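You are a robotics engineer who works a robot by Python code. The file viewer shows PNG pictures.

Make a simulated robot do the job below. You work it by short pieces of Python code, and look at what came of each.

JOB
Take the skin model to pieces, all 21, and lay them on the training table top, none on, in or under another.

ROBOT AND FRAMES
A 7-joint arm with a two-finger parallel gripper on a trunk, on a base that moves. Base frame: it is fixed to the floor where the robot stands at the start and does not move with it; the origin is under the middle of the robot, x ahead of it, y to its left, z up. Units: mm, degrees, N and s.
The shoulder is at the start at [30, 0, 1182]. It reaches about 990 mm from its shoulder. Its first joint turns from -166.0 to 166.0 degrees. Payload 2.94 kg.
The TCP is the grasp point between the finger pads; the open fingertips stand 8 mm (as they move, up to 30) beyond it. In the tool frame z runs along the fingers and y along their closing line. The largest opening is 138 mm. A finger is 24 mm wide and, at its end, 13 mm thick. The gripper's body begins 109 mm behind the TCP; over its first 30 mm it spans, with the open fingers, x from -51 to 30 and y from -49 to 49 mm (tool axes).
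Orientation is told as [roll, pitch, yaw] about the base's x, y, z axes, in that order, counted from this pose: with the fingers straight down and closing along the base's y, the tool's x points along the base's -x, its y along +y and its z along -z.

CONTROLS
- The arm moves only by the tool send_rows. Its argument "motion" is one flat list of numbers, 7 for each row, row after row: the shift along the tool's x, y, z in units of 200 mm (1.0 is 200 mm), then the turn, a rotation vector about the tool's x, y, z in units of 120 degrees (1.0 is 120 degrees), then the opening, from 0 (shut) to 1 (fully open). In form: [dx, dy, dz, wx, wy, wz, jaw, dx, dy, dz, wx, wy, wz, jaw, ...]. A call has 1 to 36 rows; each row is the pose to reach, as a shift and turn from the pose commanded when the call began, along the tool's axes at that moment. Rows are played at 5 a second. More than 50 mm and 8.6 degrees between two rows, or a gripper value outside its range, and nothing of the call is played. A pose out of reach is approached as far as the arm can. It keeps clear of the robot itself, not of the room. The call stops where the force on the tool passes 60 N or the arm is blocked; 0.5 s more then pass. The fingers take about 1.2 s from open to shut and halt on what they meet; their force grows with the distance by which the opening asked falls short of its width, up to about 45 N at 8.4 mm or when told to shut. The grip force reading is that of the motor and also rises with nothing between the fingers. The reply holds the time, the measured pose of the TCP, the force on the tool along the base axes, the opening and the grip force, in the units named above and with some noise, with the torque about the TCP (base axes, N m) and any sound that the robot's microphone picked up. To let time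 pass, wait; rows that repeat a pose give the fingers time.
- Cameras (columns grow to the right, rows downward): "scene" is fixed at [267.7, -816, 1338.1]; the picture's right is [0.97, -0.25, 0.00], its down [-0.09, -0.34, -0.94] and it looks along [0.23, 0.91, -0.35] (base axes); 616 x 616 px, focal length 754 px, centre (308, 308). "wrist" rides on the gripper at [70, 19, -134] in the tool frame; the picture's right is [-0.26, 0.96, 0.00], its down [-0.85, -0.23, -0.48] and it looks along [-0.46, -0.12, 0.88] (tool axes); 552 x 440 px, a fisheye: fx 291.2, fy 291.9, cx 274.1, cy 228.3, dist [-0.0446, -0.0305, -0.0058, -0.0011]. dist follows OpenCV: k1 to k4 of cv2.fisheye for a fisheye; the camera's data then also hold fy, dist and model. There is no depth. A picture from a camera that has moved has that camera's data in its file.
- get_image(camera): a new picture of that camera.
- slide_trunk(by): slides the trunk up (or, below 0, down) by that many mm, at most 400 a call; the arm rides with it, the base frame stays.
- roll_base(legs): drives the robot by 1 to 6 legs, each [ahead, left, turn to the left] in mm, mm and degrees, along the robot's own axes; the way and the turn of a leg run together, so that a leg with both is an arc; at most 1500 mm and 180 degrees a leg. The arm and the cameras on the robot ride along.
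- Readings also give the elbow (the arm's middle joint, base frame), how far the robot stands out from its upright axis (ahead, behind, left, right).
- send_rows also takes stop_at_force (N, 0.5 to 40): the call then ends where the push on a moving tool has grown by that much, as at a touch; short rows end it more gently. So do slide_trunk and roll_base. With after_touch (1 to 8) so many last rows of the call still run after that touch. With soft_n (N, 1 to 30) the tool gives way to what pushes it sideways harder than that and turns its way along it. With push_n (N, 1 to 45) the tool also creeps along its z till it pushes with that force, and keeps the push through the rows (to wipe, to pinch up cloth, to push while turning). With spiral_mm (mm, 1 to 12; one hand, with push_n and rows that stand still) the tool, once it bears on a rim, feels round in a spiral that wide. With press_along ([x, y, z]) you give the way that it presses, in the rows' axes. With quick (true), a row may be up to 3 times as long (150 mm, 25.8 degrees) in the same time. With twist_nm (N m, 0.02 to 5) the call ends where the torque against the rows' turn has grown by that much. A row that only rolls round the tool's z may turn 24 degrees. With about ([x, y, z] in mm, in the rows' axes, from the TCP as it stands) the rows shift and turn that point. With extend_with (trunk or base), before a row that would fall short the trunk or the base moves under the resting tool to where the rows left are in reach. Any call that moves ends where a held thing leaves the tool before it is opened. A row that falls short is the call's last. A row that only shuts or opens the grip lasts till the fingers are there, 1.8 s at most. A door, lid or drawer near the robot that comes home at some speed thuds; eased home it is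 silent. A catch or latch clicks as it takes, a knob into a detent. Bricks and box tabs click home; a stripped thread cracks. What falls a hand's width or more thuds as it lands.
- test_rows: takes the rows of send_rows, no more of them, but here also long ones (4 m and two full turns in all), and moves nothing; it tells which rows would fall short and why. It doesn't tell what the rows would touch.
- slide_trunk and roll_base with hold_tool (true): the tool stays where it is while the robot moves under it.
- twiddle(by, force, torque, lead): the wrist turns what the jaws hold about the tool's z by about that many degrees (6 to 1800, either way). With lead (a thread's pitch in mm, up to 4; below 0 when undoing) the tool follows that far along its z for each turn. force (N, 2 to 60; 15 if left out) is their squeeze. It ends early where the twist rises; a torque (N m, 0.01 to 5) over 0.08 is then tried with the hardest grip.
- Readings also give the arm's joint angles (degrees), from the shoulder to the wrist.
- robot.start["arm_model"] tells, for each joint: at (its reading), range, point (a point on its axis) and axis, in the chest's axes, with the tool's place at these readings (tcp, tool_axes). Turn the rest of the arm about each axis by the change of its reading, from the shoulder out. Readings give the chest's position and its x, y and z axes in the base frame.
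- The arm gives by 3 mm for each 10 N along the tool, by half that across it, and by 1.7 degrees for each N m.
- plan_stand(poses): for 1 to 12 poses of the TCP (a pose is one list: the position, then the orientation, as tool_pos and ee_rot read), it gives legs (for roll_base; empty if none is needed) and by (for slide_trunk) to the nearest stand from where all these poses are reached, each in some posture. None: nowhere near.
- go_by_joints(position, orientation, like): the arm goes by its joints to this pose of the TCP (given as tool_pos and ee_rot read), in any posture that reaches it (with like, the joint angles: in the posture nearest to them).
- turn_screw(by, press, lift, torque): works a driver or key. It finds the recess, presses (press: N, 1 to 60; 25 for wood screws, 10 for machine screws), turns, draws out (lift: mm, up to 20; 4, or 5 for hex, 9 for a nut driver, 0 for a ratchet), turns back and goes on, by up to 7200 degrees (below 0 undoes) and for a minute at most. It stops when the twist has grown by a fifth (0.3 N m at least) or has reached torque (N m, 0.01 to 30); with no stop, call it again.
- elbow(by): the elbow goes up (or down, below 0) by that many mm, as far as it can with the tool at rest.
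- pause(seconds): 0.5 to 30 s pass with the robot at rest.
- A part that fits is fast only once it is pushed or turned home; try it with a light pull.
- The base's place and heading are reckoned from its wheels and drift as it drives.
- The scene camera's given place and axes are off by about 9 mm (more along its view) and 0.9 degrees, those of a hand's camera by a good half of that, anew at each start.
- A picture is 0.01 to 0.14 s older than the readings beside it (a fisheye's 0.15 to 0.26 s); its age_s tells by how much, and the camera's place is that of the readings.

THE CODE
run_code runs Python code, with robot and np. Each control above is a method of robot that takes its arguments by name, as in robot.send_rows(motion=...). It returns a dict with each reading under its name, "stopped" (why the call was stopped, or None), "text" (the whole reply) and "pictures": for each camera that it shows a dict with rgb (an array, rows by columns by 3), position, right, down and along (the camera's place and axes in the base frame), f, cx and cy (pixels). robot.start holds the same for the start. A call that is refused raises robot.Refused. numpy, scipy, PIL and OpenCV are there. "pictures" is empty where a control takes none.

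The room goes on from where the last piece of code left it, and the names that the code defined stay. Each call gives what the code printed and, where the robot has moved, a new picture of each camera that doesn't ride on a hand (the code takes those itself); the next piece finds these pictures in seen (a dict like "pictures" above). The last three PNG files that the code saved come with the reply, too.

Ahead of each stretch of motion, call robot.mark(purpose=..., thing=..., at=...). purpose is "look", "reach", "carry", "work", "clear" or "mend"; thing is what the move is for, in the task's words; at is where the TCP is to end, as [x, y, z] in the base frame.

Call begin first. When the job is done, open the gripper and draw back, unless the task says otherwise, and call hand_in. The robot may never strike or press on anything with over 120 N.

Request:
begin()

```text
The code runs in /workdir/runs/start0.
clock: 0.0
tool_pos: [277.7, 331.3, 1208.0]
ee_rot: [-0.1, 0.0, 0.0]
force: [0.5, -0.4, 0.4]
torque: [-0.03, 0.0, -0.01]
opening: 138.4
grasp_force: 0.0
joint angles: [-22.2, 6.1, 33.7, 99.8, -3.5, 75.1, 56.6]
elbow: [85.1, 42.4, 1536.6]
trunk travel left (down, up): [-403.0, 51.0]
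robot x, y, heading: [0.5, 0.8, 0.1]
stands out: [328.0, 283.0, 425.0, 283.0]
chest position: [0.9, -0.2, 1182.6]
chest axes: [[1.0, 0.0, 0.0], [0.0, 1.0, 0.0], [0.0, 0.0, 1.0]]
at 0 s; pictures: scene
```

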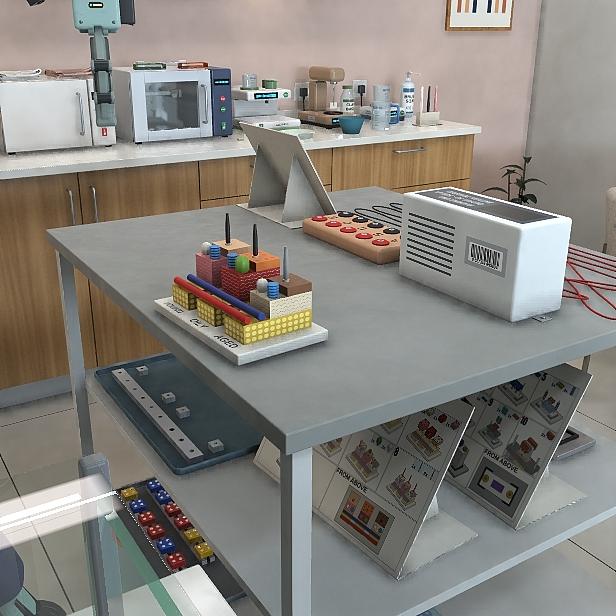

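```python
from PIL import Image
import cv2, json
print(robot.start.keys())
print(robot.start['text'])
print(robot.start['arm_model'])
s=robot.get_image(camera='scene'); w=robot.get_image(camera='wrist')
print(w['text'])
S=s['pictures']['scene']; W=w['pictures']['wrist']
print({k:v for k,v in S.items() if k!='rgb'}); print({k:v for k,v in W.items() if k!='rgb'})
def crop(P,box,sc,name):
    im=Image.fromarray(P['rgb']).crop(box); im=im.resize((int(im.width*sc),int(im.height*sc)),Image.LANCZOS); im.save(name)
crop(S,(140,195,345,375),5,'a.png')
crop(W,(0,0,552,440),2,'b.png')
crop(S,(250,350,616,600),3.5,'c.png')
```

```text
dict_keys(['stopped', 'text', 'clock', 'tool_pos', 'ee_rot', 'force', 'torque', 'opening', 'grasp_force', 'joint angles', 'elbow', 'trunk travel left (down, up)', 'robot x, y, heading', 'stands out', 'chest position', 'chest axes', 'pictures', 'arm_model'])
clock: 0.0
tool_pos: [277.7, 331.3, 1208.0]
ee_rot: [-0.1, 0.0, 0.0]
force: [0.5, -0.4, 0.4]
torque: [-0.03, 0.0, -0.01]
opening: 138.4
grasp_force: 0.0
joint angles: [-22.2, 6.1, 33.7, 99.8, -3.5, 75.1, 56.6]
elbow: [85.1, 42.4, 1536.6]
trunk travel left (down, up): [-403.0, 51.0]
robot x, y, heading: [0.5, 0.8, 0.1]
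stands out: [328.0, 283.0, 425.0, 283.0]
chest position: [0.9, -0.2, 1182.6]
chest axes: [[1.0, 0.0, 0.0], [0.0, 1.0, 0.0], [0.0, 0.0, 1.0]]
{'at': [-22.16, 6.13, 33.72, 99.83, -3.5, 75.06, 56.65], 'range': [[-164.0, 164.0], [-84.0, 118.0], [-147.0, 147.0], [2.0, 147.0], [-164.0, 164.0], [-115.0, 115.0], [-172.0, 172.0]], 'point': [[30.0, 0.0, -140.0], [30.0, 0.0, 0.0], [40.7, 4.4, 107.4], [84.6, 42.8, 354.9], [150.7, 139.3, 359.1], [277.2, 331.4, 297.8], [277.2, 331.4, 227.8]], 'axis': [[0.0, 0.0, -1.0], [-0.3772, 0.9261, 0.0], [0.0989, 0.0403, 0.9943], [-0.8249, 0.5621, 0.0593], [0.5315, 0.807, -0.2573], [-0.8351, 0.5501, 0.0003], [0.0, 0.0006, -1.0]], 'slides': [False, False, False, False, False, False, False], 'tcp': [277.2, 331.6, 25.8], 'tool_axes': [[-1.0, 0.0003, 0.0], [0.0003, 1.0, 0.0006], [0.0, 0.0006, -1.0]]}
taken
{'position': array([ 267.7, -816. , 1338.1]), 'right': array([ 0.9682, -0.2502,  0.    ]), 'down': array([-0.0884, -0.3422, -0.9355]), 'along': array([ 0.2341,  0.9057, -0.3534]), 'f': 754.4, 'cx': 308.0, 'cy': 308.0, 'age_s': 0.038}
{'position': array([ 208.2,  349.6, 1343.3]), 'right': array([2.616e-01, 9.652e-01, 4.000e-04]), 'down': array([ 0.8489, -0.2303,  0.4759]), 'along': array([ 0.4594, -0.1242, -0.8796]), 'f': 291.2, 'cx': 274.1, 'cy': 228.3, 'fy': 291.9, 'dist': array([-0.0446, -0.0305, -0.0058, -0.0011]), 'model': 'fisheye', 'age_s': 0.206}
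at 0 s; pictures: a.png, b.png, c.png
```

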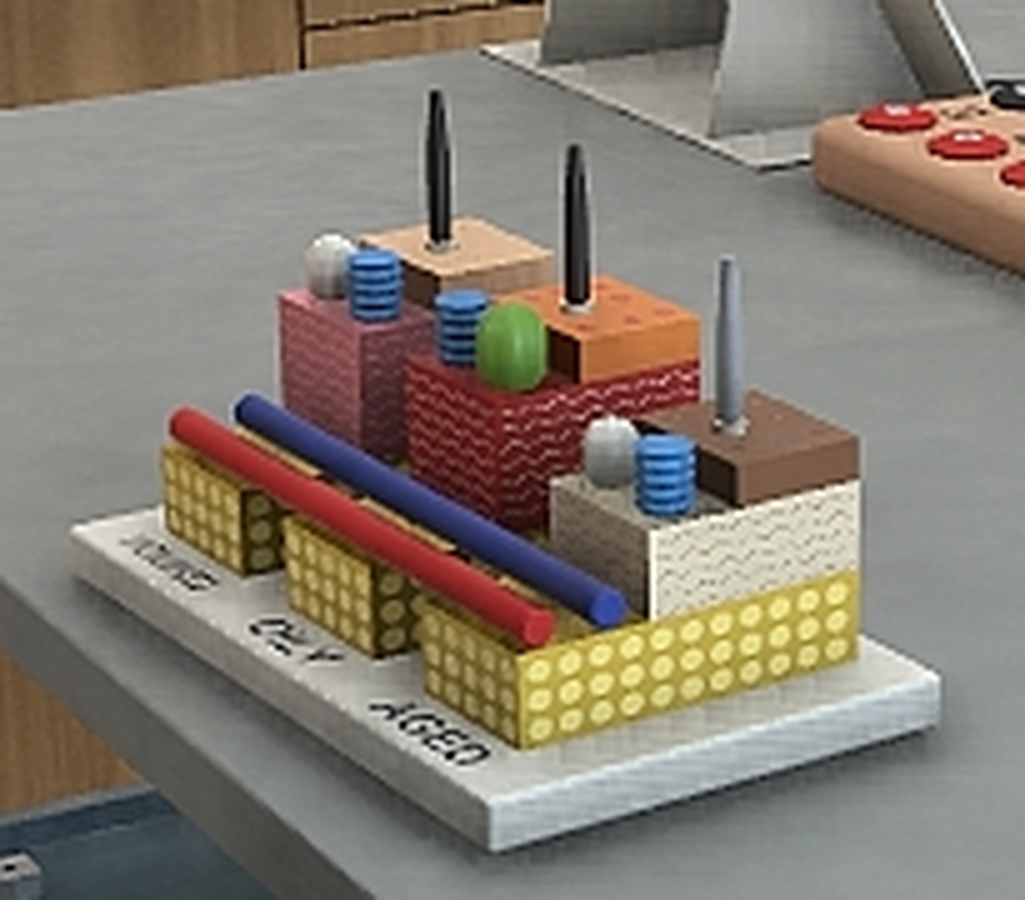

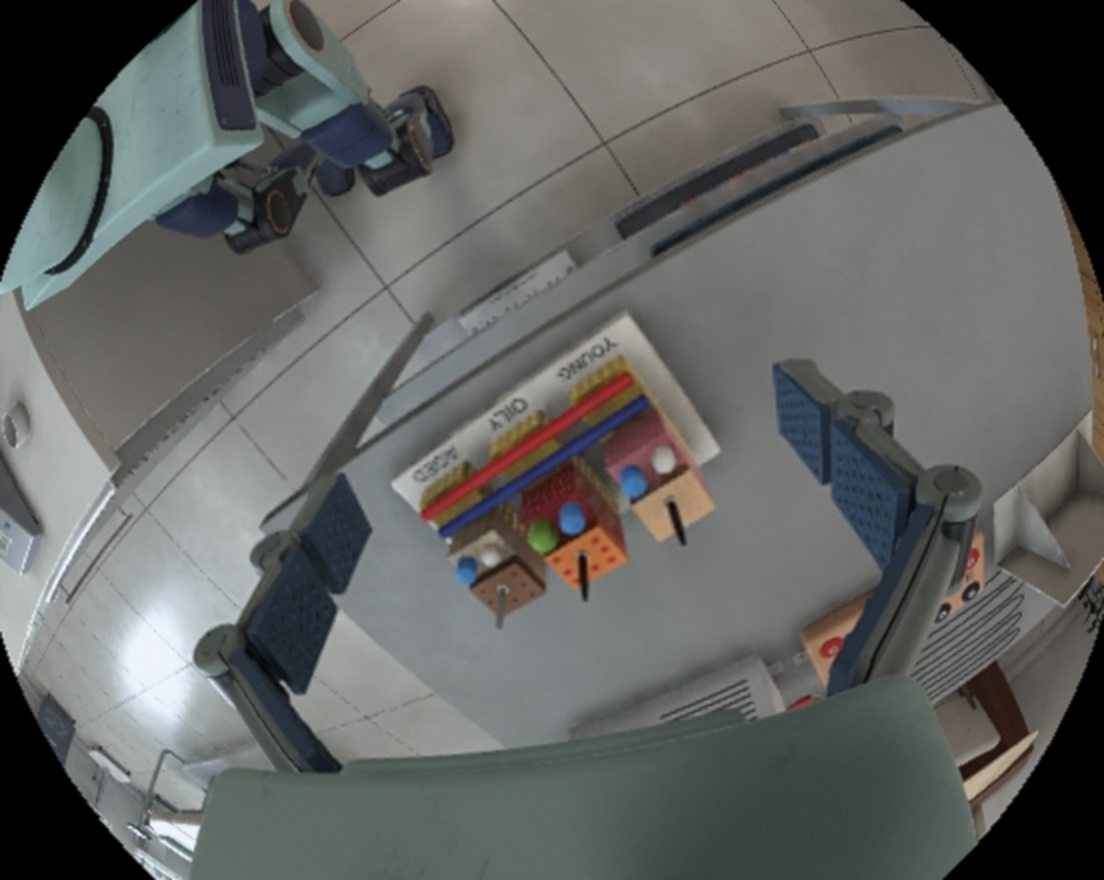

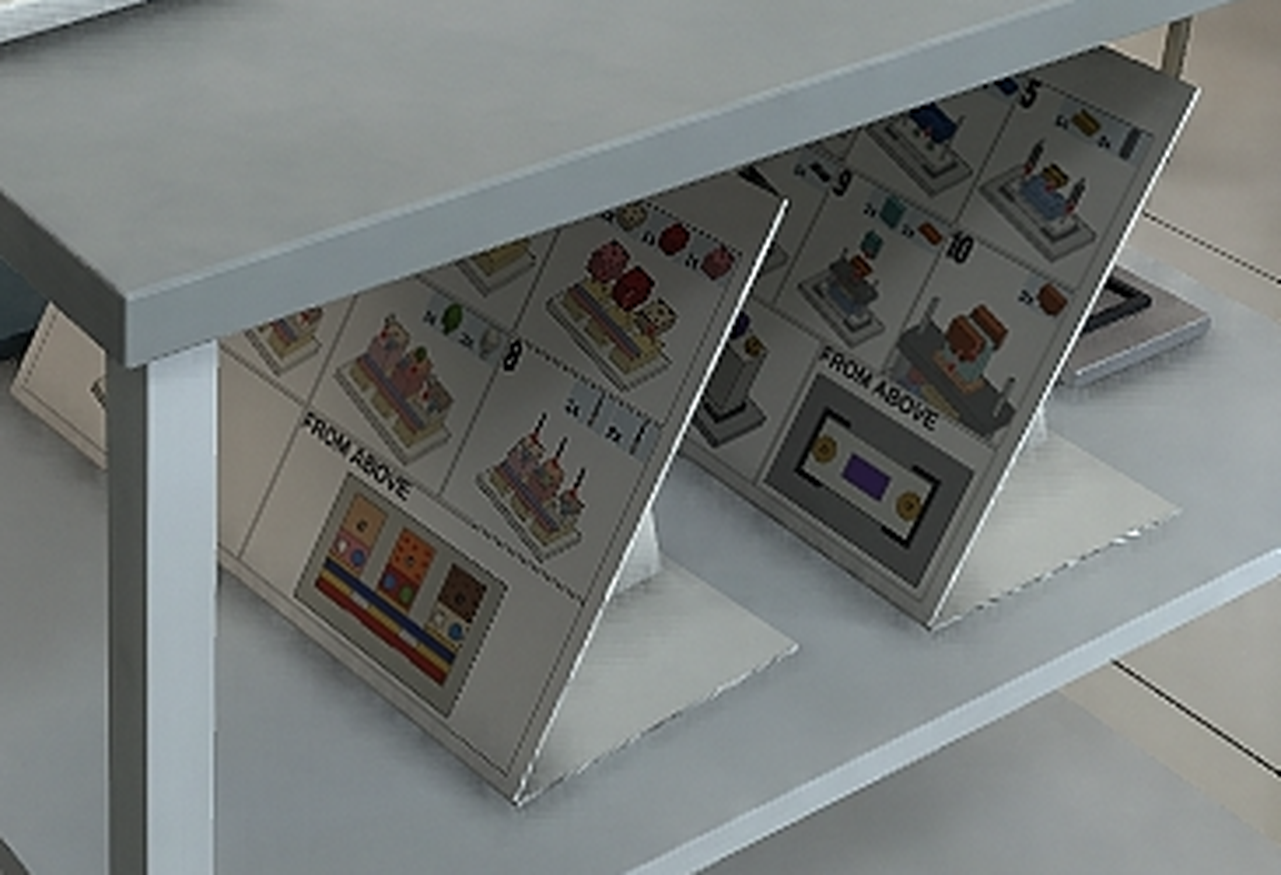

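```python
def avg(cam,n=8):
    Ps=[robot.get_image(camera=cam)['pictures'][cam] for i in range(n)]
    P=dict(Ps[-1]); P['rgb']=np.mean([p['rgb'].astype(float) for p in Ps],0).round().astype(np.uint8)
    for k in ['position','right','down','along']:
        P[k]=np.mean([p[k] for p in Ps],0)
    return P
S0=avg('scene',12); W0=avg('wrist',12)
from PIL import ImageDraw
def crop(P,box,sc,name,pts=None,grid=None,gain=1,lines=None):
    im=Image.fromarray(np.clip(P['rgb'].astype(float)*gain,0,255).astype(np.uint8)).crop(box); im=im.resize((int(im.width*sc),int(im.height*sc)),Image.BICUBIC)
    d=ImageDraw.Draw(im)
    f=lambda u,v:((u+0.5-box[0])*sc,(v+0.5-box[1])*sc)
    if grid:
        for u in range((box[0]//grid+1)*grid,box[2],grid):
            x,_=f(u,0); d.line([(x,0),(x,8)],fill=(255,255,0)); d.text((x+2,8),str(u),fill=(255,255,0))
            for v in range((box[1]//grid+1)*grid,box[3],grid):
                x,y=f(u,v); d.ellipse([x-1,y-1,x+1,y+1],fill=(0,255,255))
        for v in range((box[1]//grid+1)*grid,box[3],grid):
            _,y=f(0,v); d.line([(0,y),(8,y)],fill=(255,255,0)); d.text((10,y-5),str(v),fill=(255,255,0))
    if pts is not None:
        for p in pts:
            x,y=f(*p); d.line([(x-4,y),(x+4,y)],fill=(0,255,0)); d.line([(x,y-4),(x,y+4)],fill=(0,255,0))
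    if lines is not None:
        for L in lines:
            d.line([f(*p) for p in L],fill=(0,255,0))
    im.save(name)
crop(S0,(145,205,335,370),7,'a.png',grid=10)
crop(W0,(185,145,370,325),7,'b.png',grid=10)
crop(S0,(250,395,480,585),6,'c.png',gain=1.8)
print(robot.get_image(camera='wrist').keys())
```

```text
dict_keys(['stopped', 'text', 'taken', 'pictures'])
at 0 s; pictures: a.png, b.png, c.png
```

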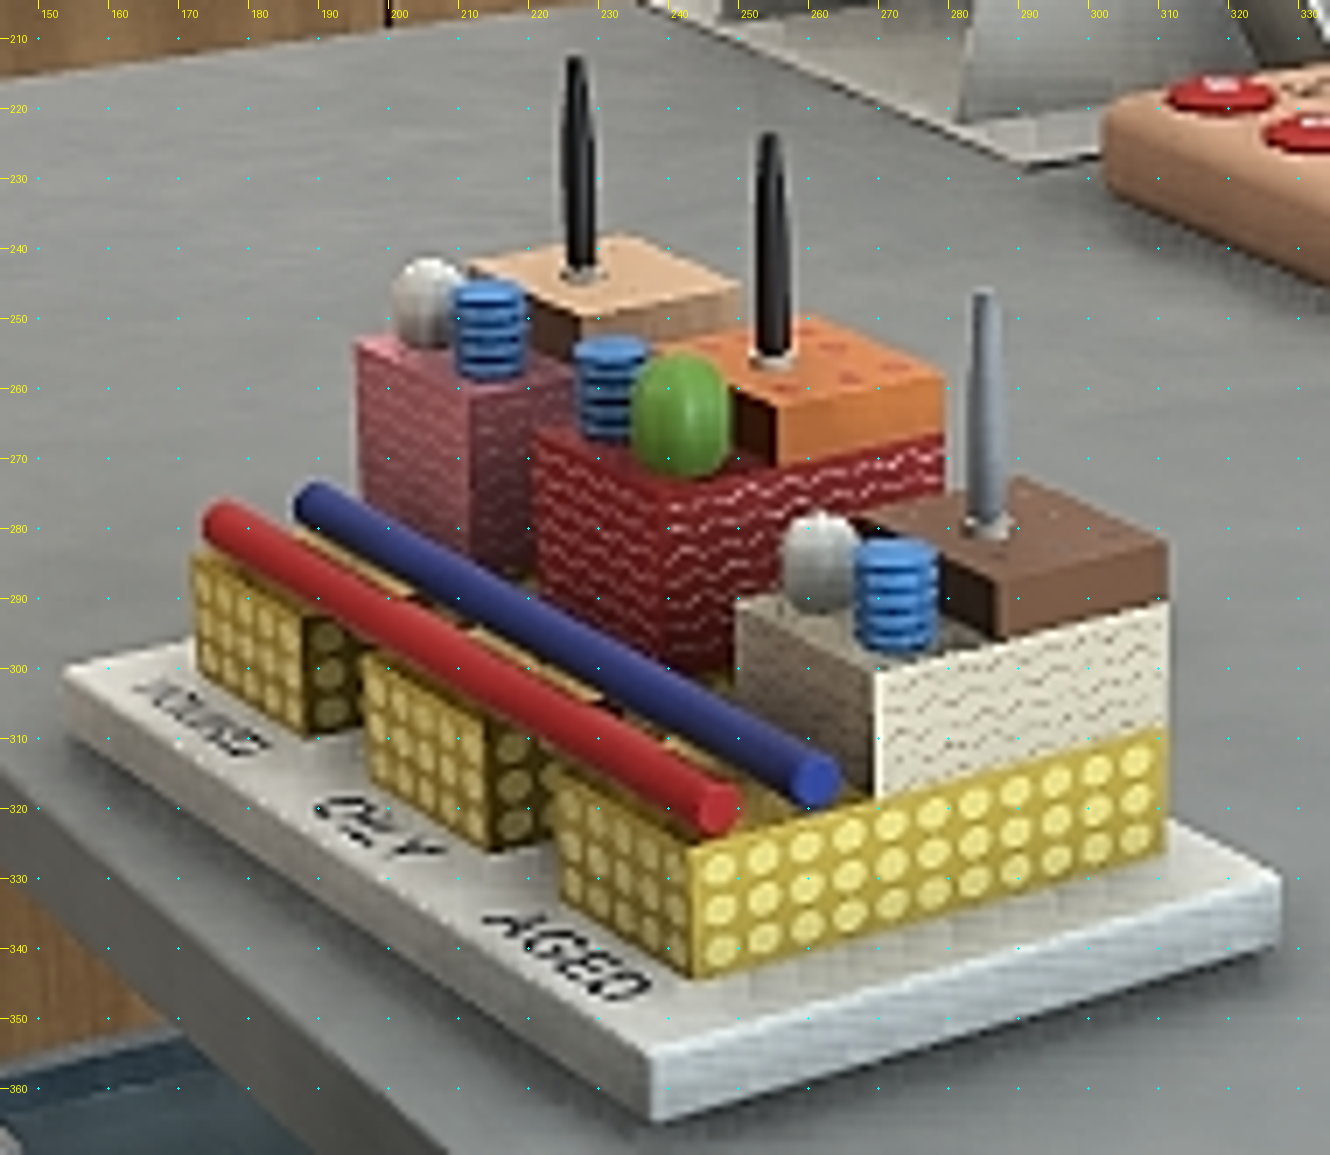

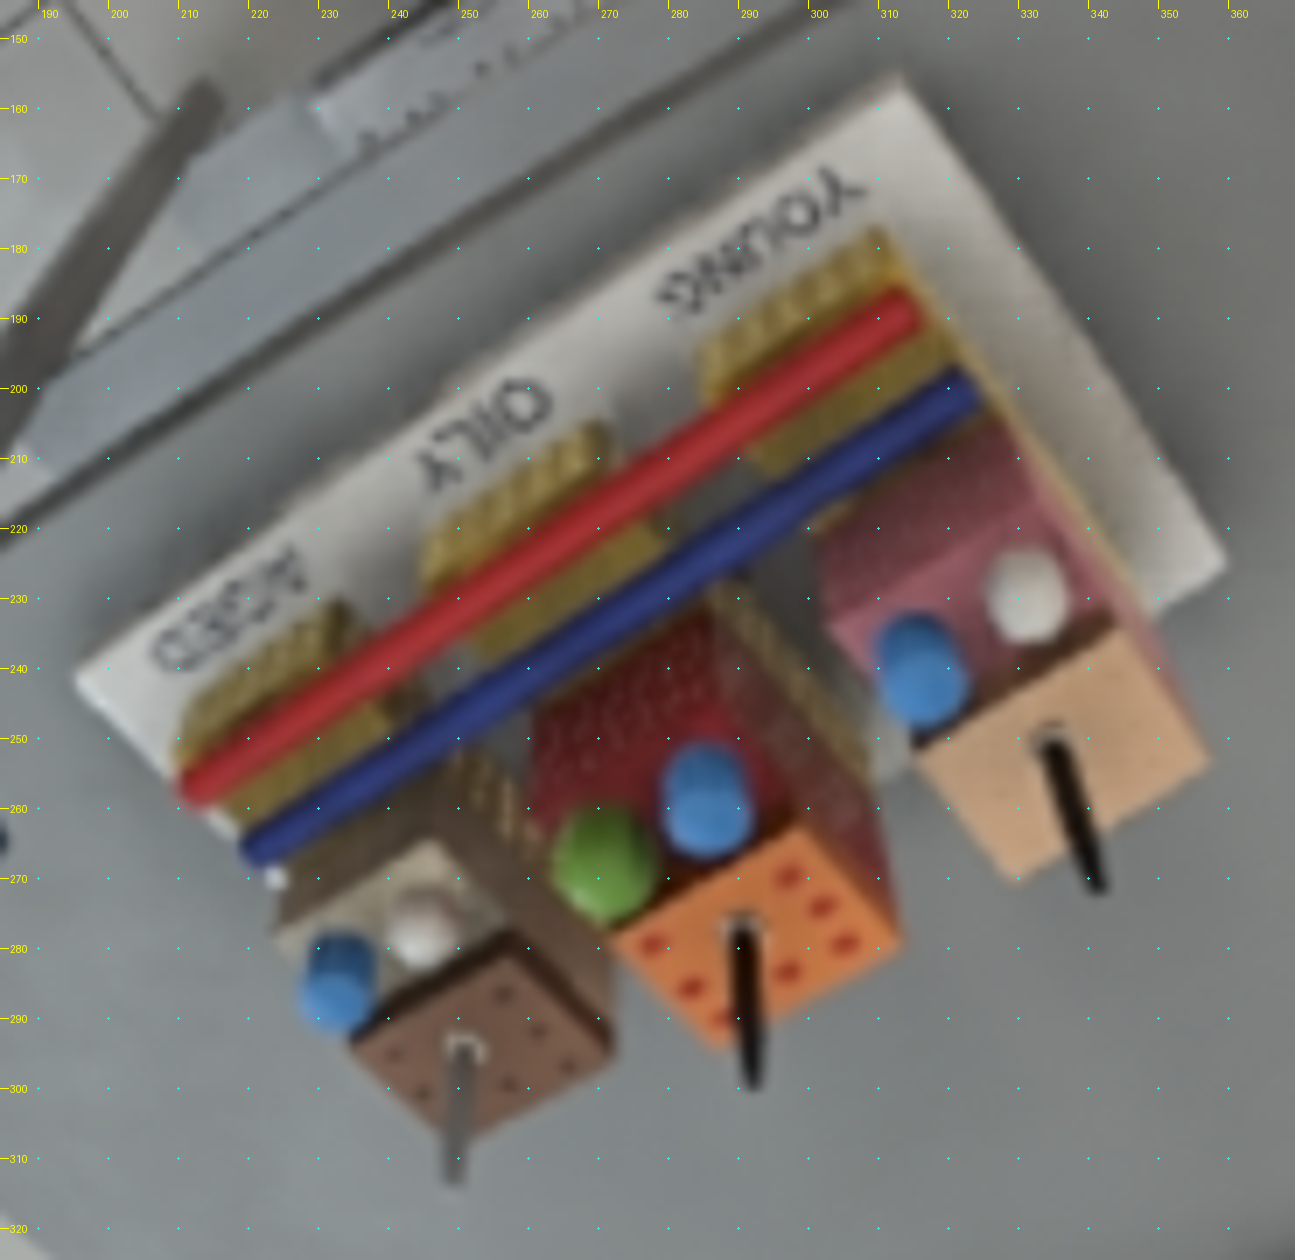

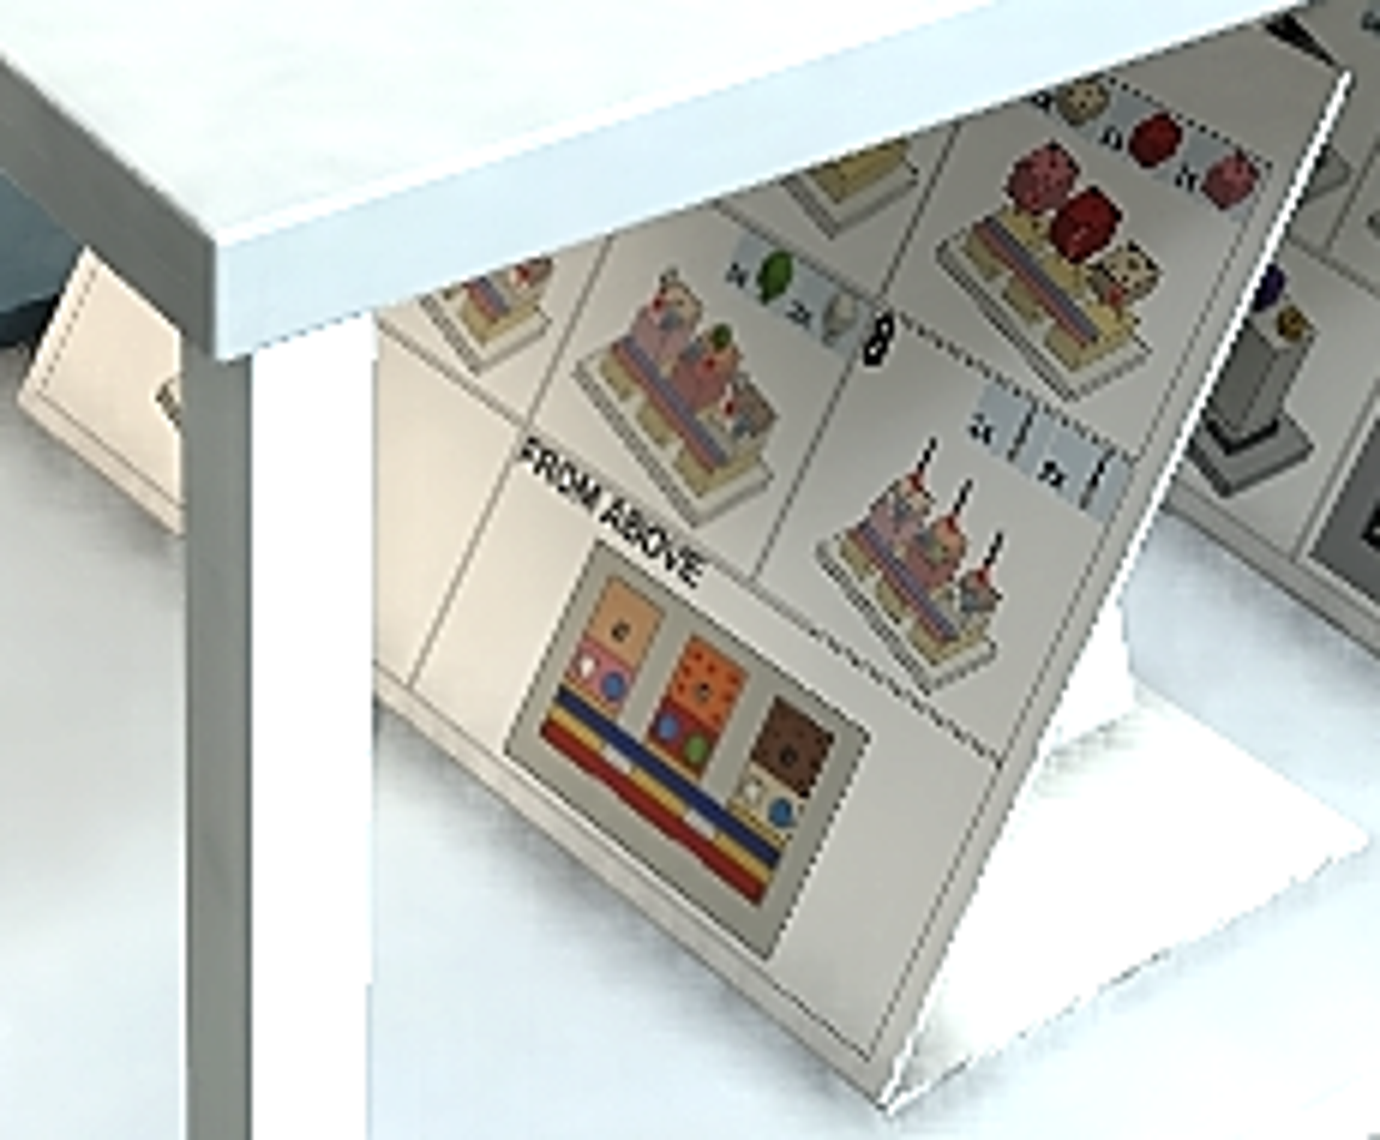

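```python
from scipy.spatial.transform import Rotation as Rot
from scipy.optimize import least_squares
def camR(P): 
    M=np.stack([P['right'],P['down'],P['along']],1); U,_,Vt=np.linalg.svd(M); return U@Vt
def proj(P,X):
    X=np.atleast_2d(np.array(X,float)); c=(X-P['position'])@camR(P)
    if P.get('model')=='fisheye':
        r=np.hypot(c[:,0],c[:,1]); th=np.arctan2(r,c[:,2]); k=P['dist']
        td=th*(1+k[0]*th**2+k[1]*th**4+k[2]*th**6+k[3]*th**8)
        return np.stack([P['f']*td*c[:,0]/r+P['cx'],P['fy']*td*c[:,1]/r+P['cy']],1)
    return np.stack([P['f']*c[:,0]/c[:,2]+P['cx'],P['f']*c[:,1]/c[:,2]+P['cy']],1)
def ray(P,uv):
    if P.get('model')=='fisheye':
        a=(uv[0]-P['cx'])/P['f']; b=(uv[1]-P['cy'])/P['fy']; td=np.hypot(a,b); th=td; k=P['dist']
        for i in range(50): th=td/(1+k[0]*th**2+k[1]*th**4+k[2]*th**6+k[3]*th**8)
        d=np.array([np.sin(th)*a/td,np.sin(th)*b/td,np.cos(th)])
    else: d=np.array([(uv[0]-P['cx'])/P['f'],(uv[1]-P['cy'])/P['f'],1])
    d=camR(P)@d; return d/np.linalg.norm(d)
def onz(P,uv,z):
    d=ray(P,uv); return P['position']+d*(z-P['position'][2])/d[2]
def tri(obs):
    A=np.zeros((3,3)); b=np.zeros(3)
    for P,uv in obs:
        d=ray(P,uv); M=np.eye(3)-np.outer(d,d); A+=M; b+=M@P['position']
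    X=np.linalg.solve(A,b)
    return X,[np.linalg.norm(np.cross(X-P['position'],ray(P,uv))) for P,uv in obs]
def px(box,sc): return lambda x,y:(x/sc+box[0]-0.5,y/sc+box[1]-0.5)
fs=px((145,205),7); fw=px((185,145),7)
pairs={'bFY':((61,675),(900,78)),'bFA':((653,1060),(73,682)),'htY':((575,56),(1099,888)),'htO':((769,131),(752,1084)),'htA':((983,289),(453,1182)),
'hbY':((583,270),(1052,740)),'hbO':((773,357),(742,927)),'hbA':((987,525),(463,1048)),
'eYbl':((630,233),(1212,762)),'eYbr':((741,285),(1013,885)),'eYfr':((582,316),(912,757)),'eYfl':((468,262),(1117,632)),
'eObr':((945,376),(716,1052)),'eOfr':((779,409),(608,940)),'eObl':((820,318),(905,944)),
'eAbl':((1020,476),(617,1057)),'eAbr':((1169,542),(458,1148)),'eAfr':((999,583),(347,1047)),'eAfl':((853,513),(510,952))}
np.set_printoptions(precision=1,suppress=True,linewidth=160)
for k,(a,b) in pairs.items():
    X,e=tri([(S0,fs(*a)),(W0,fw(*b))]); print(k,X,np.array(e))
crop(S0,(50,0,170,160),6,'a.png',grid=10,pts=proj(S0,[[277.7,331.3,1208],[277.7,331.3-69,1200],[277.7,331.3+69,1200]]))
crop(S0,(0,100,616,480),2.3,'b.png',grid=50)
```

```text
bFY [320.  378.4 911.6] [7.5 7.5]
bFA [419.7 142.9 904.6] [6.4 6.4]
htY [ 440.8  375.  1052.3] [1.5 1.5]
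htO [ 472.1  303.  1049.9] [0.9 0.9]
htA [ 502.9  230.9 1030.7] [0.3 0.3]
hbY [ 441.1  375.1 1001.3] [1.9 1.9]
hbO [472.4 303.1 998.5] [1.7 1.7]
hbA [504.5 228.9 980.5] [1.9 1.9]
eYbl [ 457.2  407.6 1000.3] [1.6 1.6]
eYbr [476.3 361.5 999.2] [2.3 2.3]
eYfr [437.3 346.5 999.1] [3.1 3.1]
eYfl [ 417.7  391.6 1001.3] [3.6 3.6]
eObr [508.4 288.8 995.5] [1.6 1.6]
eOfr [468.9 274.1 996. ] [2.7 2.7]
eObl [489.1 336.  996.6] [1.1 1.1]
eAbl [518.9 262.8 979. ] [1. 1.]
eAbr [540.4 215.9 977.1] [0.8 0.8]
eAfr [500.5 200.6 977.1] [1.8 1.8]
eAfl [479.6 248.  979.3] [2.4 2.4]
at 0 s; pictures: a.png, b.png
```

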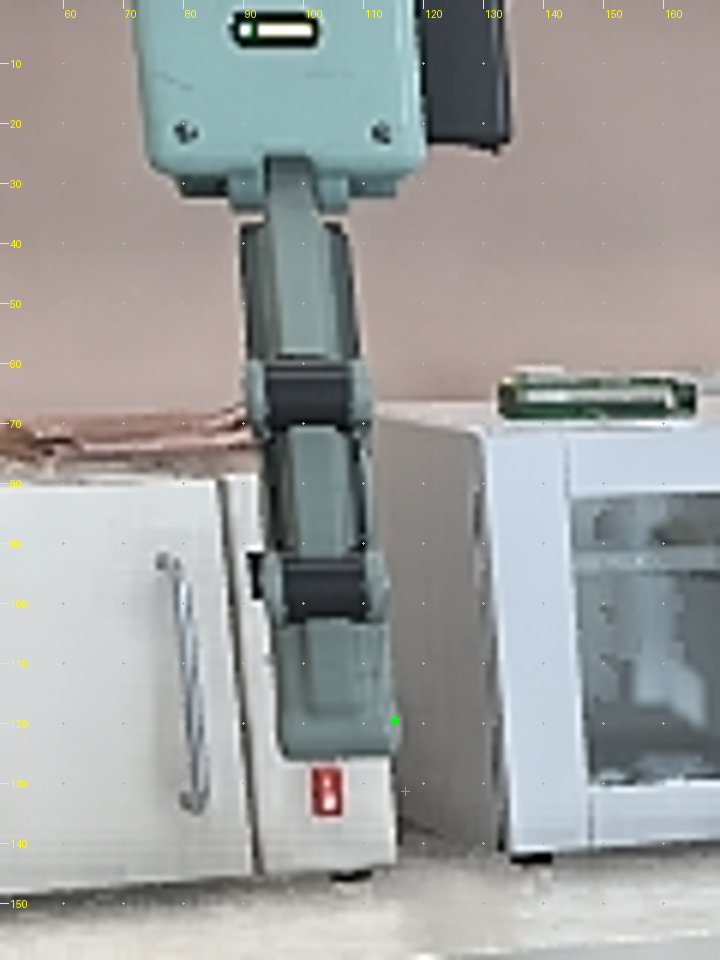

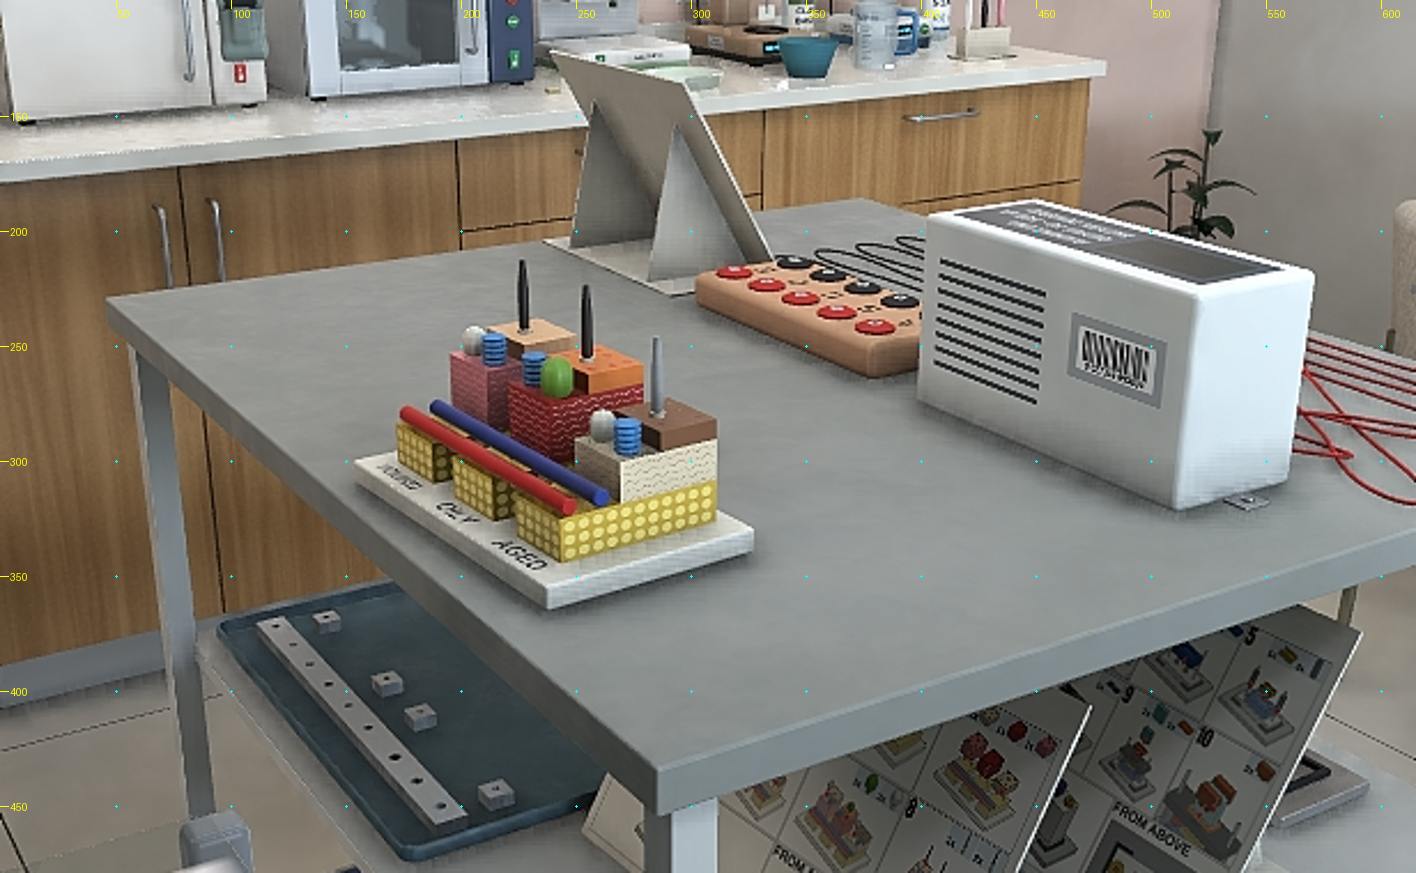

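```python
R0=np.diag([-1.,1,-1])
def Rtool(rpy): return Rot.from_euler('xyz',rpy,degrees=True).as_matrix()@R0
def rpy_of(R): return Rot.from_matrix(R@R0).as_euler('xyz',degrees=True)
par0=dict(x=498,y=312,z=905,yaw=22,p=78,w=50,Lf=116,hf=28,Ld=72,hdY=46,hdO=46,hdA=28,Le=42,heY=14,heO=14,heA=14,bu0=-145,bu1=15,bw=128,bt=14,hu=-28,hl=51,tu=-170,tv0=-300,tv1=600,tu1=700)
col={'Y':1,'O':0,'A':-1}
def mpt(q,n):
    if n in extra: return np.array(extra[n](q),float)
    if n[0]=='b':
        return np.array([q['bu0'] if n[1]=='F' else q['bu1'],q['bw']*col[n[2]],-q['bt'] if n.endswith('_') else 0])
    if n[0]=='T':
        return np.array([q['tu'] if n[1]=='F' else q['tu1'],q['tv1'] if n[2]=='Y' else q['tv0'],-q['bt']])
    if n[0]=='h':
        c=n[2]; return np.array([q['hu'],q['p']*col[c],q['hf']+q['hd'+c]+q['he'+c]+(q['hl'] if n[1]=='t' else 1.5)])
    c=n[1]; L=q['L'+n[0]]; hs=[0,q['hf'],q['hf']+q['hd'+c],q['hf']+q['hd'+c]+q['he'+c]]; i='fde'.index(n[0])
    return np.array([-L if n[2]=='f' else 0,q['p']*col[c]+(q['w']/2 if n[3]=='l' else -q['w']/2),hs[i] if n.endswith('_') else hs[i+1]])
extra={}
def m2w(m,q=None):
    q=q or Q; return np.array(m,float)@Rot.from_euler('z',q['yaw'],degrees=True).as_matrix().T+[q['x'],q['y'],q['z']]
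def w2m(X,q=None):
    q=q or Q; return (np.array(X,float)-[q['x'],q['y'],q['z']])@Rot.from_euler('z',q['yaw'],degrees=True).as_matrix()
def corr(P,c=None):
    if c is None: c=CW if P.get('model')=='fisheye' else CS
    R=camR(P); P2=dict(P); P2['position']=P['position']+R@c[:3]; R2=R@Rot.from_rotvec(np.radians(c[3:6])).as_matrix()
    P2['right'],P2['down'],P2['along']=R2.T; return P2
pics={'S0':S0,'W0':W0}
obs=[]
for k,(a,b) in pairs.items(): obs+=[('S0',k,fs(*a),0.4),('W0',k,fw(*b),0.5)]
for k,a in {'bBA':(1281,879),'bFA_':(653,1124),'bBA_':(1281,941),'fAfr_':(693,981),'fAfr':(691,851),'fAbr_':(1167,851),'fAbr':(1168,726),'fAfl_':(561,910),'fAfl':(556,783),
 'fOfr_':(491,854),'fOfl_':(371,783),'fOfl':(364,660),'fYfr_':(308,737),'fYfl_':(198,675),'fYfl':(191,556),'dAfr_':(876,798),'dAfr':(875,672),'dAbr':(1169,602),'dAfl':(735,601),
 'dOfl':(536,433),'dObr':(945,433),'dYfl':(354,343),'dYfr':(470,393),'eAfr_':(999,640),'eOfr_':(779,466)}.items(): obs.append(('S0',k,fs(*a),0.4))
for k,a in {'bBY':(1229,562),'fYfl_':(880,226),'fYfr_':(695,352),'fOfl_':(603,415),'fOfr_':(423,540),'fAfl_':(340,597),'fAfr_':(183,705),'dAfl':(430,842),'dAfr':(272,940),'dYfr':(828,622),'dYfl':(1033,497)}.items(): obs.append(('W0',k,fw(*a),0.7))
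f3=px((0,100),2.3)
for k,a in {'TFA':(657,771),'TFY':(107,299),'TBY':(862,198)}.items(): obs.append(('S0',k,f3(*a),0.7))
wobs=[('S0',np.array([277.7,331.3-76,1200]),px((50,0),6)(338,757),1.2)]
priors=[]
def BA(verbose=True):
    global Q,CS,CW
    keys=list(par0)
    def res(x):
        q=dict(zip(keys,x[12:])); C={k:corr(P,x[6:12] if P.get('model')=='fisheye' else x[:6]) for k,P in pics.items()}
        r=[(proj(C[p],m2w(mpt(q,n),q))[0]-uv)/s for p,n,uv,s in obs]+[(proj(C[p],X)[0]-uv)/s for p,X,uv,s in wobs]
        return np.concatenate(r+[x[:12]/np.array([5,5,8,.55,.55,.55,3,3,4,.35,.35,.35]),(x[12:]-np.array(list(par0.values())))/200,[f(q) for f in priors]])
    o=least_squares(res,np.r_[np.zeros(12),list(par0.values())],loss='soft_l1',f_scale=2)
    Q=dict(zip(keys,o.x[12:])); CS=o.x[:6]; CW=o.x[6:12]
    sd=np.sqrt(np.diag(np.linalg.inv(o.jac.T@o.jac)))
    if verbose:
        print('CS',np.round(CS,2).tolist(),'CW',np.round(CW,2).tolist(),np.round(sd[:12],2).tolist()); print({k:(round(float(v),1),round(float(s),1)) for (k,v),s in zip(Q.items(),sd[12:])})
        r=o.fun[:2*(len(obs)+len(wobs))].reshape(-1,2); print('rms',np.sqrt((r**2).mean()))
        for ob,rr in zip(obs+wobs,r):
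            if np.abs(rr).max()>2.5: print(ob[0],ob[1],rr*ob[3])
BA()
```

```text
CS [6.4, -6.14, 6.11, -0.79, 0.34, 0.14] CW [-1.45, -2.35, -16.65, -0.03, -0.35, 0.53] [5.08, 3.46, 8.3, 0.16, 0.26, 0.16, 3.06, 2.32, 2.7, 0.23, 0.27, 0.27]
{'x': (510.2, 2.6), 'y': (307.1, 3.9), 'z': (898.5, 3.2), 'yaw': (21.1, 0.3), 'p': (83.7, 0.7), 'w': (53.4, 0.5), 'Lf': (119.5, 1.0), 'hf': (29.5, 0.5), 'Ld': (74.3, 0.7), 'hdY': (44.1, 0.8), 'hdO': (43.8, 0.6), 'hdA': (28.8, 0.5), 'Le': (43.6, 0.5), 'heY': (13.6, 0.7), 'heO': (13.7, 0.5), 'heA': (12.9, 0.4), 'bu0': (-144.2, 1.3), 'bu1': (12.1, 0.7), 'bw': (134.8, 1.2), 'bt': (14.6, 0.6), 'hu': (-28.0, 0.4), 'hl': (53.7, 0.6), 'tu': (-192.5, 2.5), 'tv0': (-323.9, 3.6), 'tv1': (631.9, 13.9), 'tu1': (762.2, 12.9)}
rms 2.4687683307047896
S0 bFY [-0.1 -1.3]
W0 htA [-0.2  1.4]
S0 fAfl_ [-0. -1.]
S0 fAfl [-0.1 -1.4]
S0 TFY [-14.7  13.7]
at 0 s; pictures: none, as the robot has not moved
```

```python
par0['ta']=0
def tp(q,u,v):
    a=np.radians(q['ta']); return [u*np.cos(a)-v*np.sin(a),u*np.sin(a)+v*np.cos(a),-q['bt']]
extra['TFA']=lambda q:tp(q,q['tu'],q['tv0']); extra['TFY']=lambda q:tp(q,q['tu'],q['tv1']); extra['TBY']=lambda q:tp(q,q['tu1'],q['tv1'])
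BA()
def ortho(P,z,xr=(100,950),yr=(-100,950),sc=1.2,name='a.png',draw=None):
    xs=np.arange(xr[1],xr[0],-1/sc); ys=np.arange(yr[1],yr[0],-1/sc)
    Y,X=np.meshgrid(ys,xs); uv=proj(corr(P),np.stack([X.ravel(),Y.ravel(),np.full(X.size,z)],1)).astype(np.float32)
    im=Image.fromarray(cv2.remap(P['rgb'],uv[:,0].reshape(X.shape),uv[:,1].reshape(X.shape),cv2.INTER_CUBIC)); d=ImageDraw.Draw(im)
    f=lambda x,y:((yr[1]-y)*sc,(xr[1]-x)*sc)
    for x in range(100*(xr[0]//100+1),xr[1],100):
        for y in range(100*(yr[0]//100+1),yr[1],100):
            a,b=f(x,y); d.ellipse([a-2,b-2,a+2,b+2],fill=(0,255,255)); d.text((a+3,b),f'{x},{y}',fill=(255,255,0))
    if draw:
        for L in draw: d.line([f(p[0],p[1]) for p in L],fill=(0,255,0))
    im.save(name)
ZT=Q['z']-Q['bt']
th=np.linspace(-.3,1.5,50)
ortho(S0,ZT,draw=[np.c_[30+680*np.cos(th),680*np.sin(th)]]); ortho(W0,ZT,name='b.png')
```

```text
CS [4.85, 0.12, 9.69, -0.34, 0.42, -0.04] CW [-0.99, -0.66, -16.32, 0.01, -0.17, 0.38] [4.7, 3.07, 9.06, 0.13, 0.24, 0.13, 2.99, 2.17, 2.7, 0.23, 0.26, 0.25]
{'x': (510.7, 2.6), 'y': (309.1, 3.8), 'z': (900.3, 3.2), 'yaw': (21.3, 0.3), 'p': (83.2, 0.7), 'w': (53.3, 0.6), 'Lf': (119.2, 1.1), 'hf': (29.3, 0.5), 'Ld': (74.3, 0.8), 'hdY': (44.8, 0.8), 'hdO': (44.1, 0.6), 'hdA': (28.6, 0.5), 'Le': (43.7, 0.5), 'heY': (13.8, 0.6), 'heO': (13.7, 0.5), 'heA': (13.1, 0.4), 'bu0': (-144.0, 1.4), 'bu1': (12.4, 0.7), 'bw': (134.1, 1.3), 'bt': (15.1, 0.6), 'hu': (-28.1, 0.5), 'hl': (53.4, 0.6), 'tu': (-174.4, 1.9), 'tv0': (-339.3, 3.4), 'tv1': (722.4, 10.2), 'tu1': (752.8, 7.9), 'ta': (-3.9, 0.2)}
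rms 0.8418787770966057
W0 htA [-0.1  1.3]
S0 fAfl_ [ 0.  -1.2]
S0 fAfl [ 0.  -1.6]
at 0 s; pictures: a.png, b.png
```

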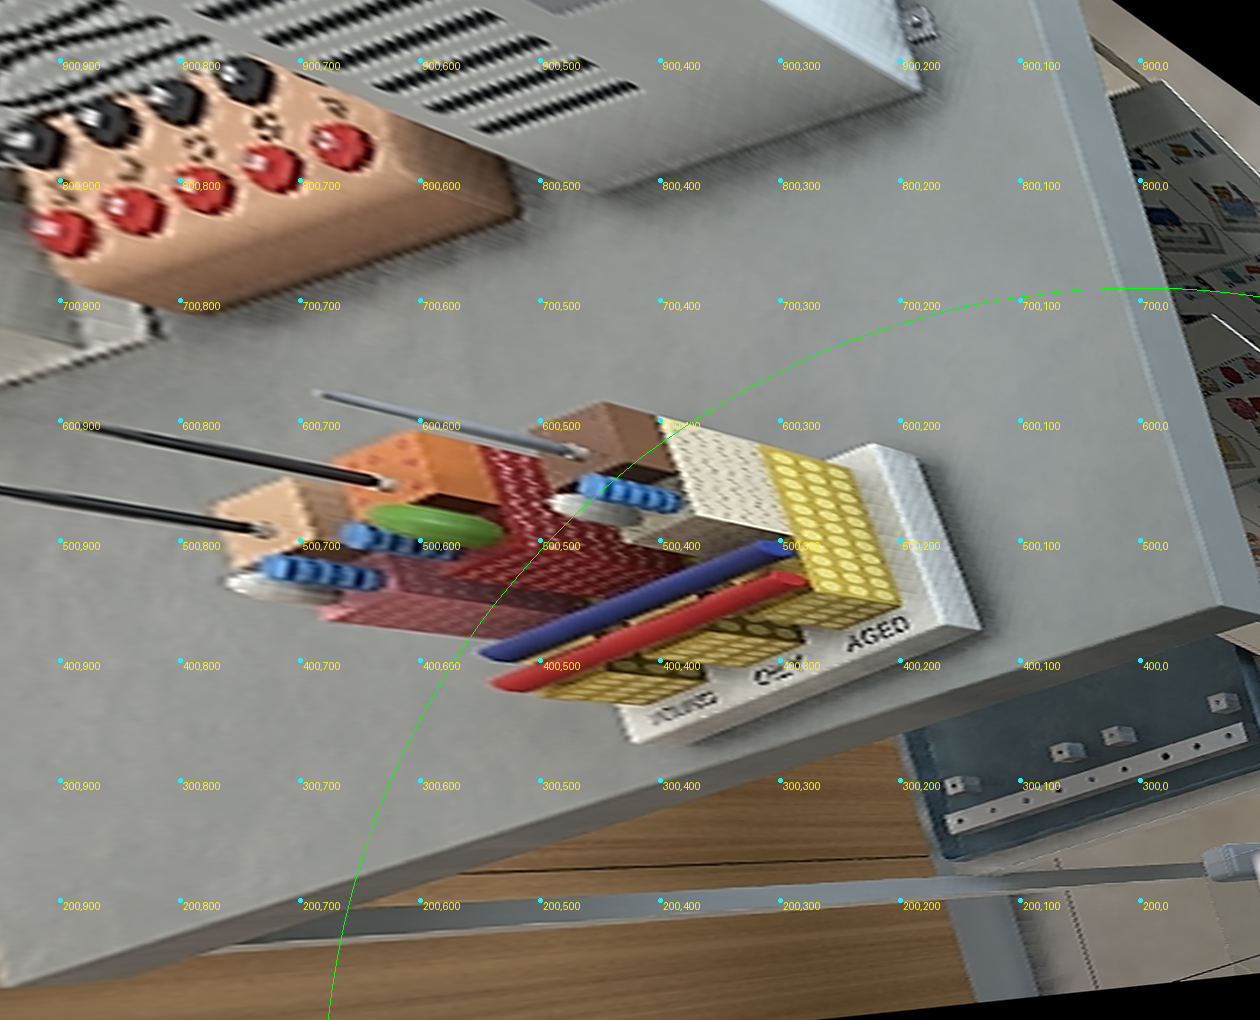

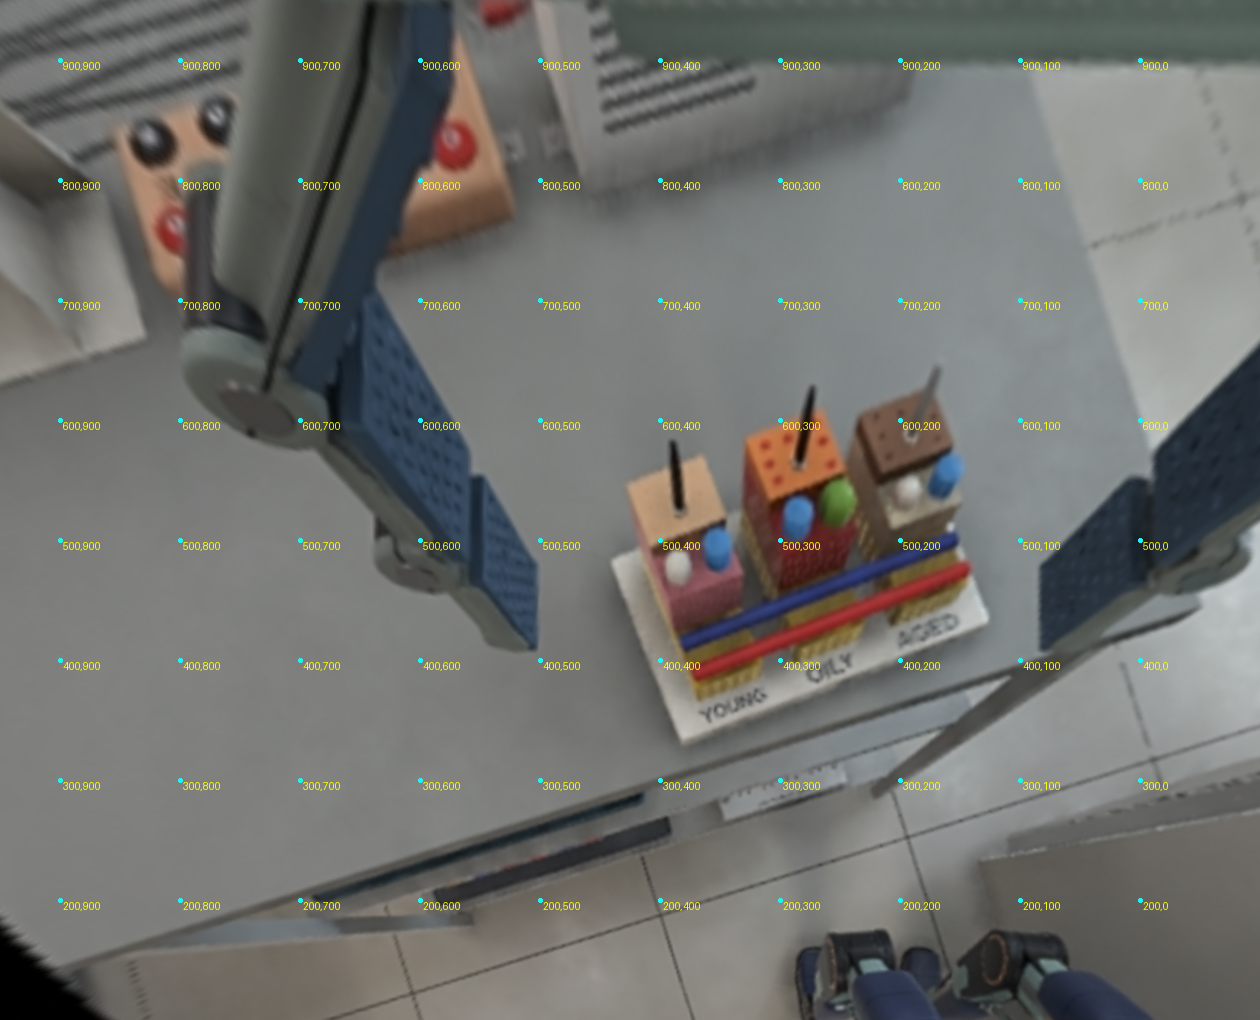

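```python
st=robot.start
Rt=Rtool(st['ee_rot']); pt=np.array(st['tool_pos'])
tips=np.array([[a,b,8] for a in(-12,12) for b in(-69.2,69.2)])@Rt.T+pt
print(proj(W0,tips)); print(proj(corr(W0),tips))
crop(W0,(100,220,220,360),7,'a.png',grid=10,pts=proj(W0,tips),gain=1.5)
crop(W0,(370,165,490,305),7,'b.png',grid=10,pts=proj(W0,tips),gain=1.5)
```

```text
[[173.9 262. ]
 [395.4 209.7]
 [157.8 229.7]
 [391.6 171. ]]
[[184.1 261. ]
 [387.4 211.6]
 [169.5 231.4]
 [383.4 176.5]]
at 0 s; pictures: a.png, b.png
```

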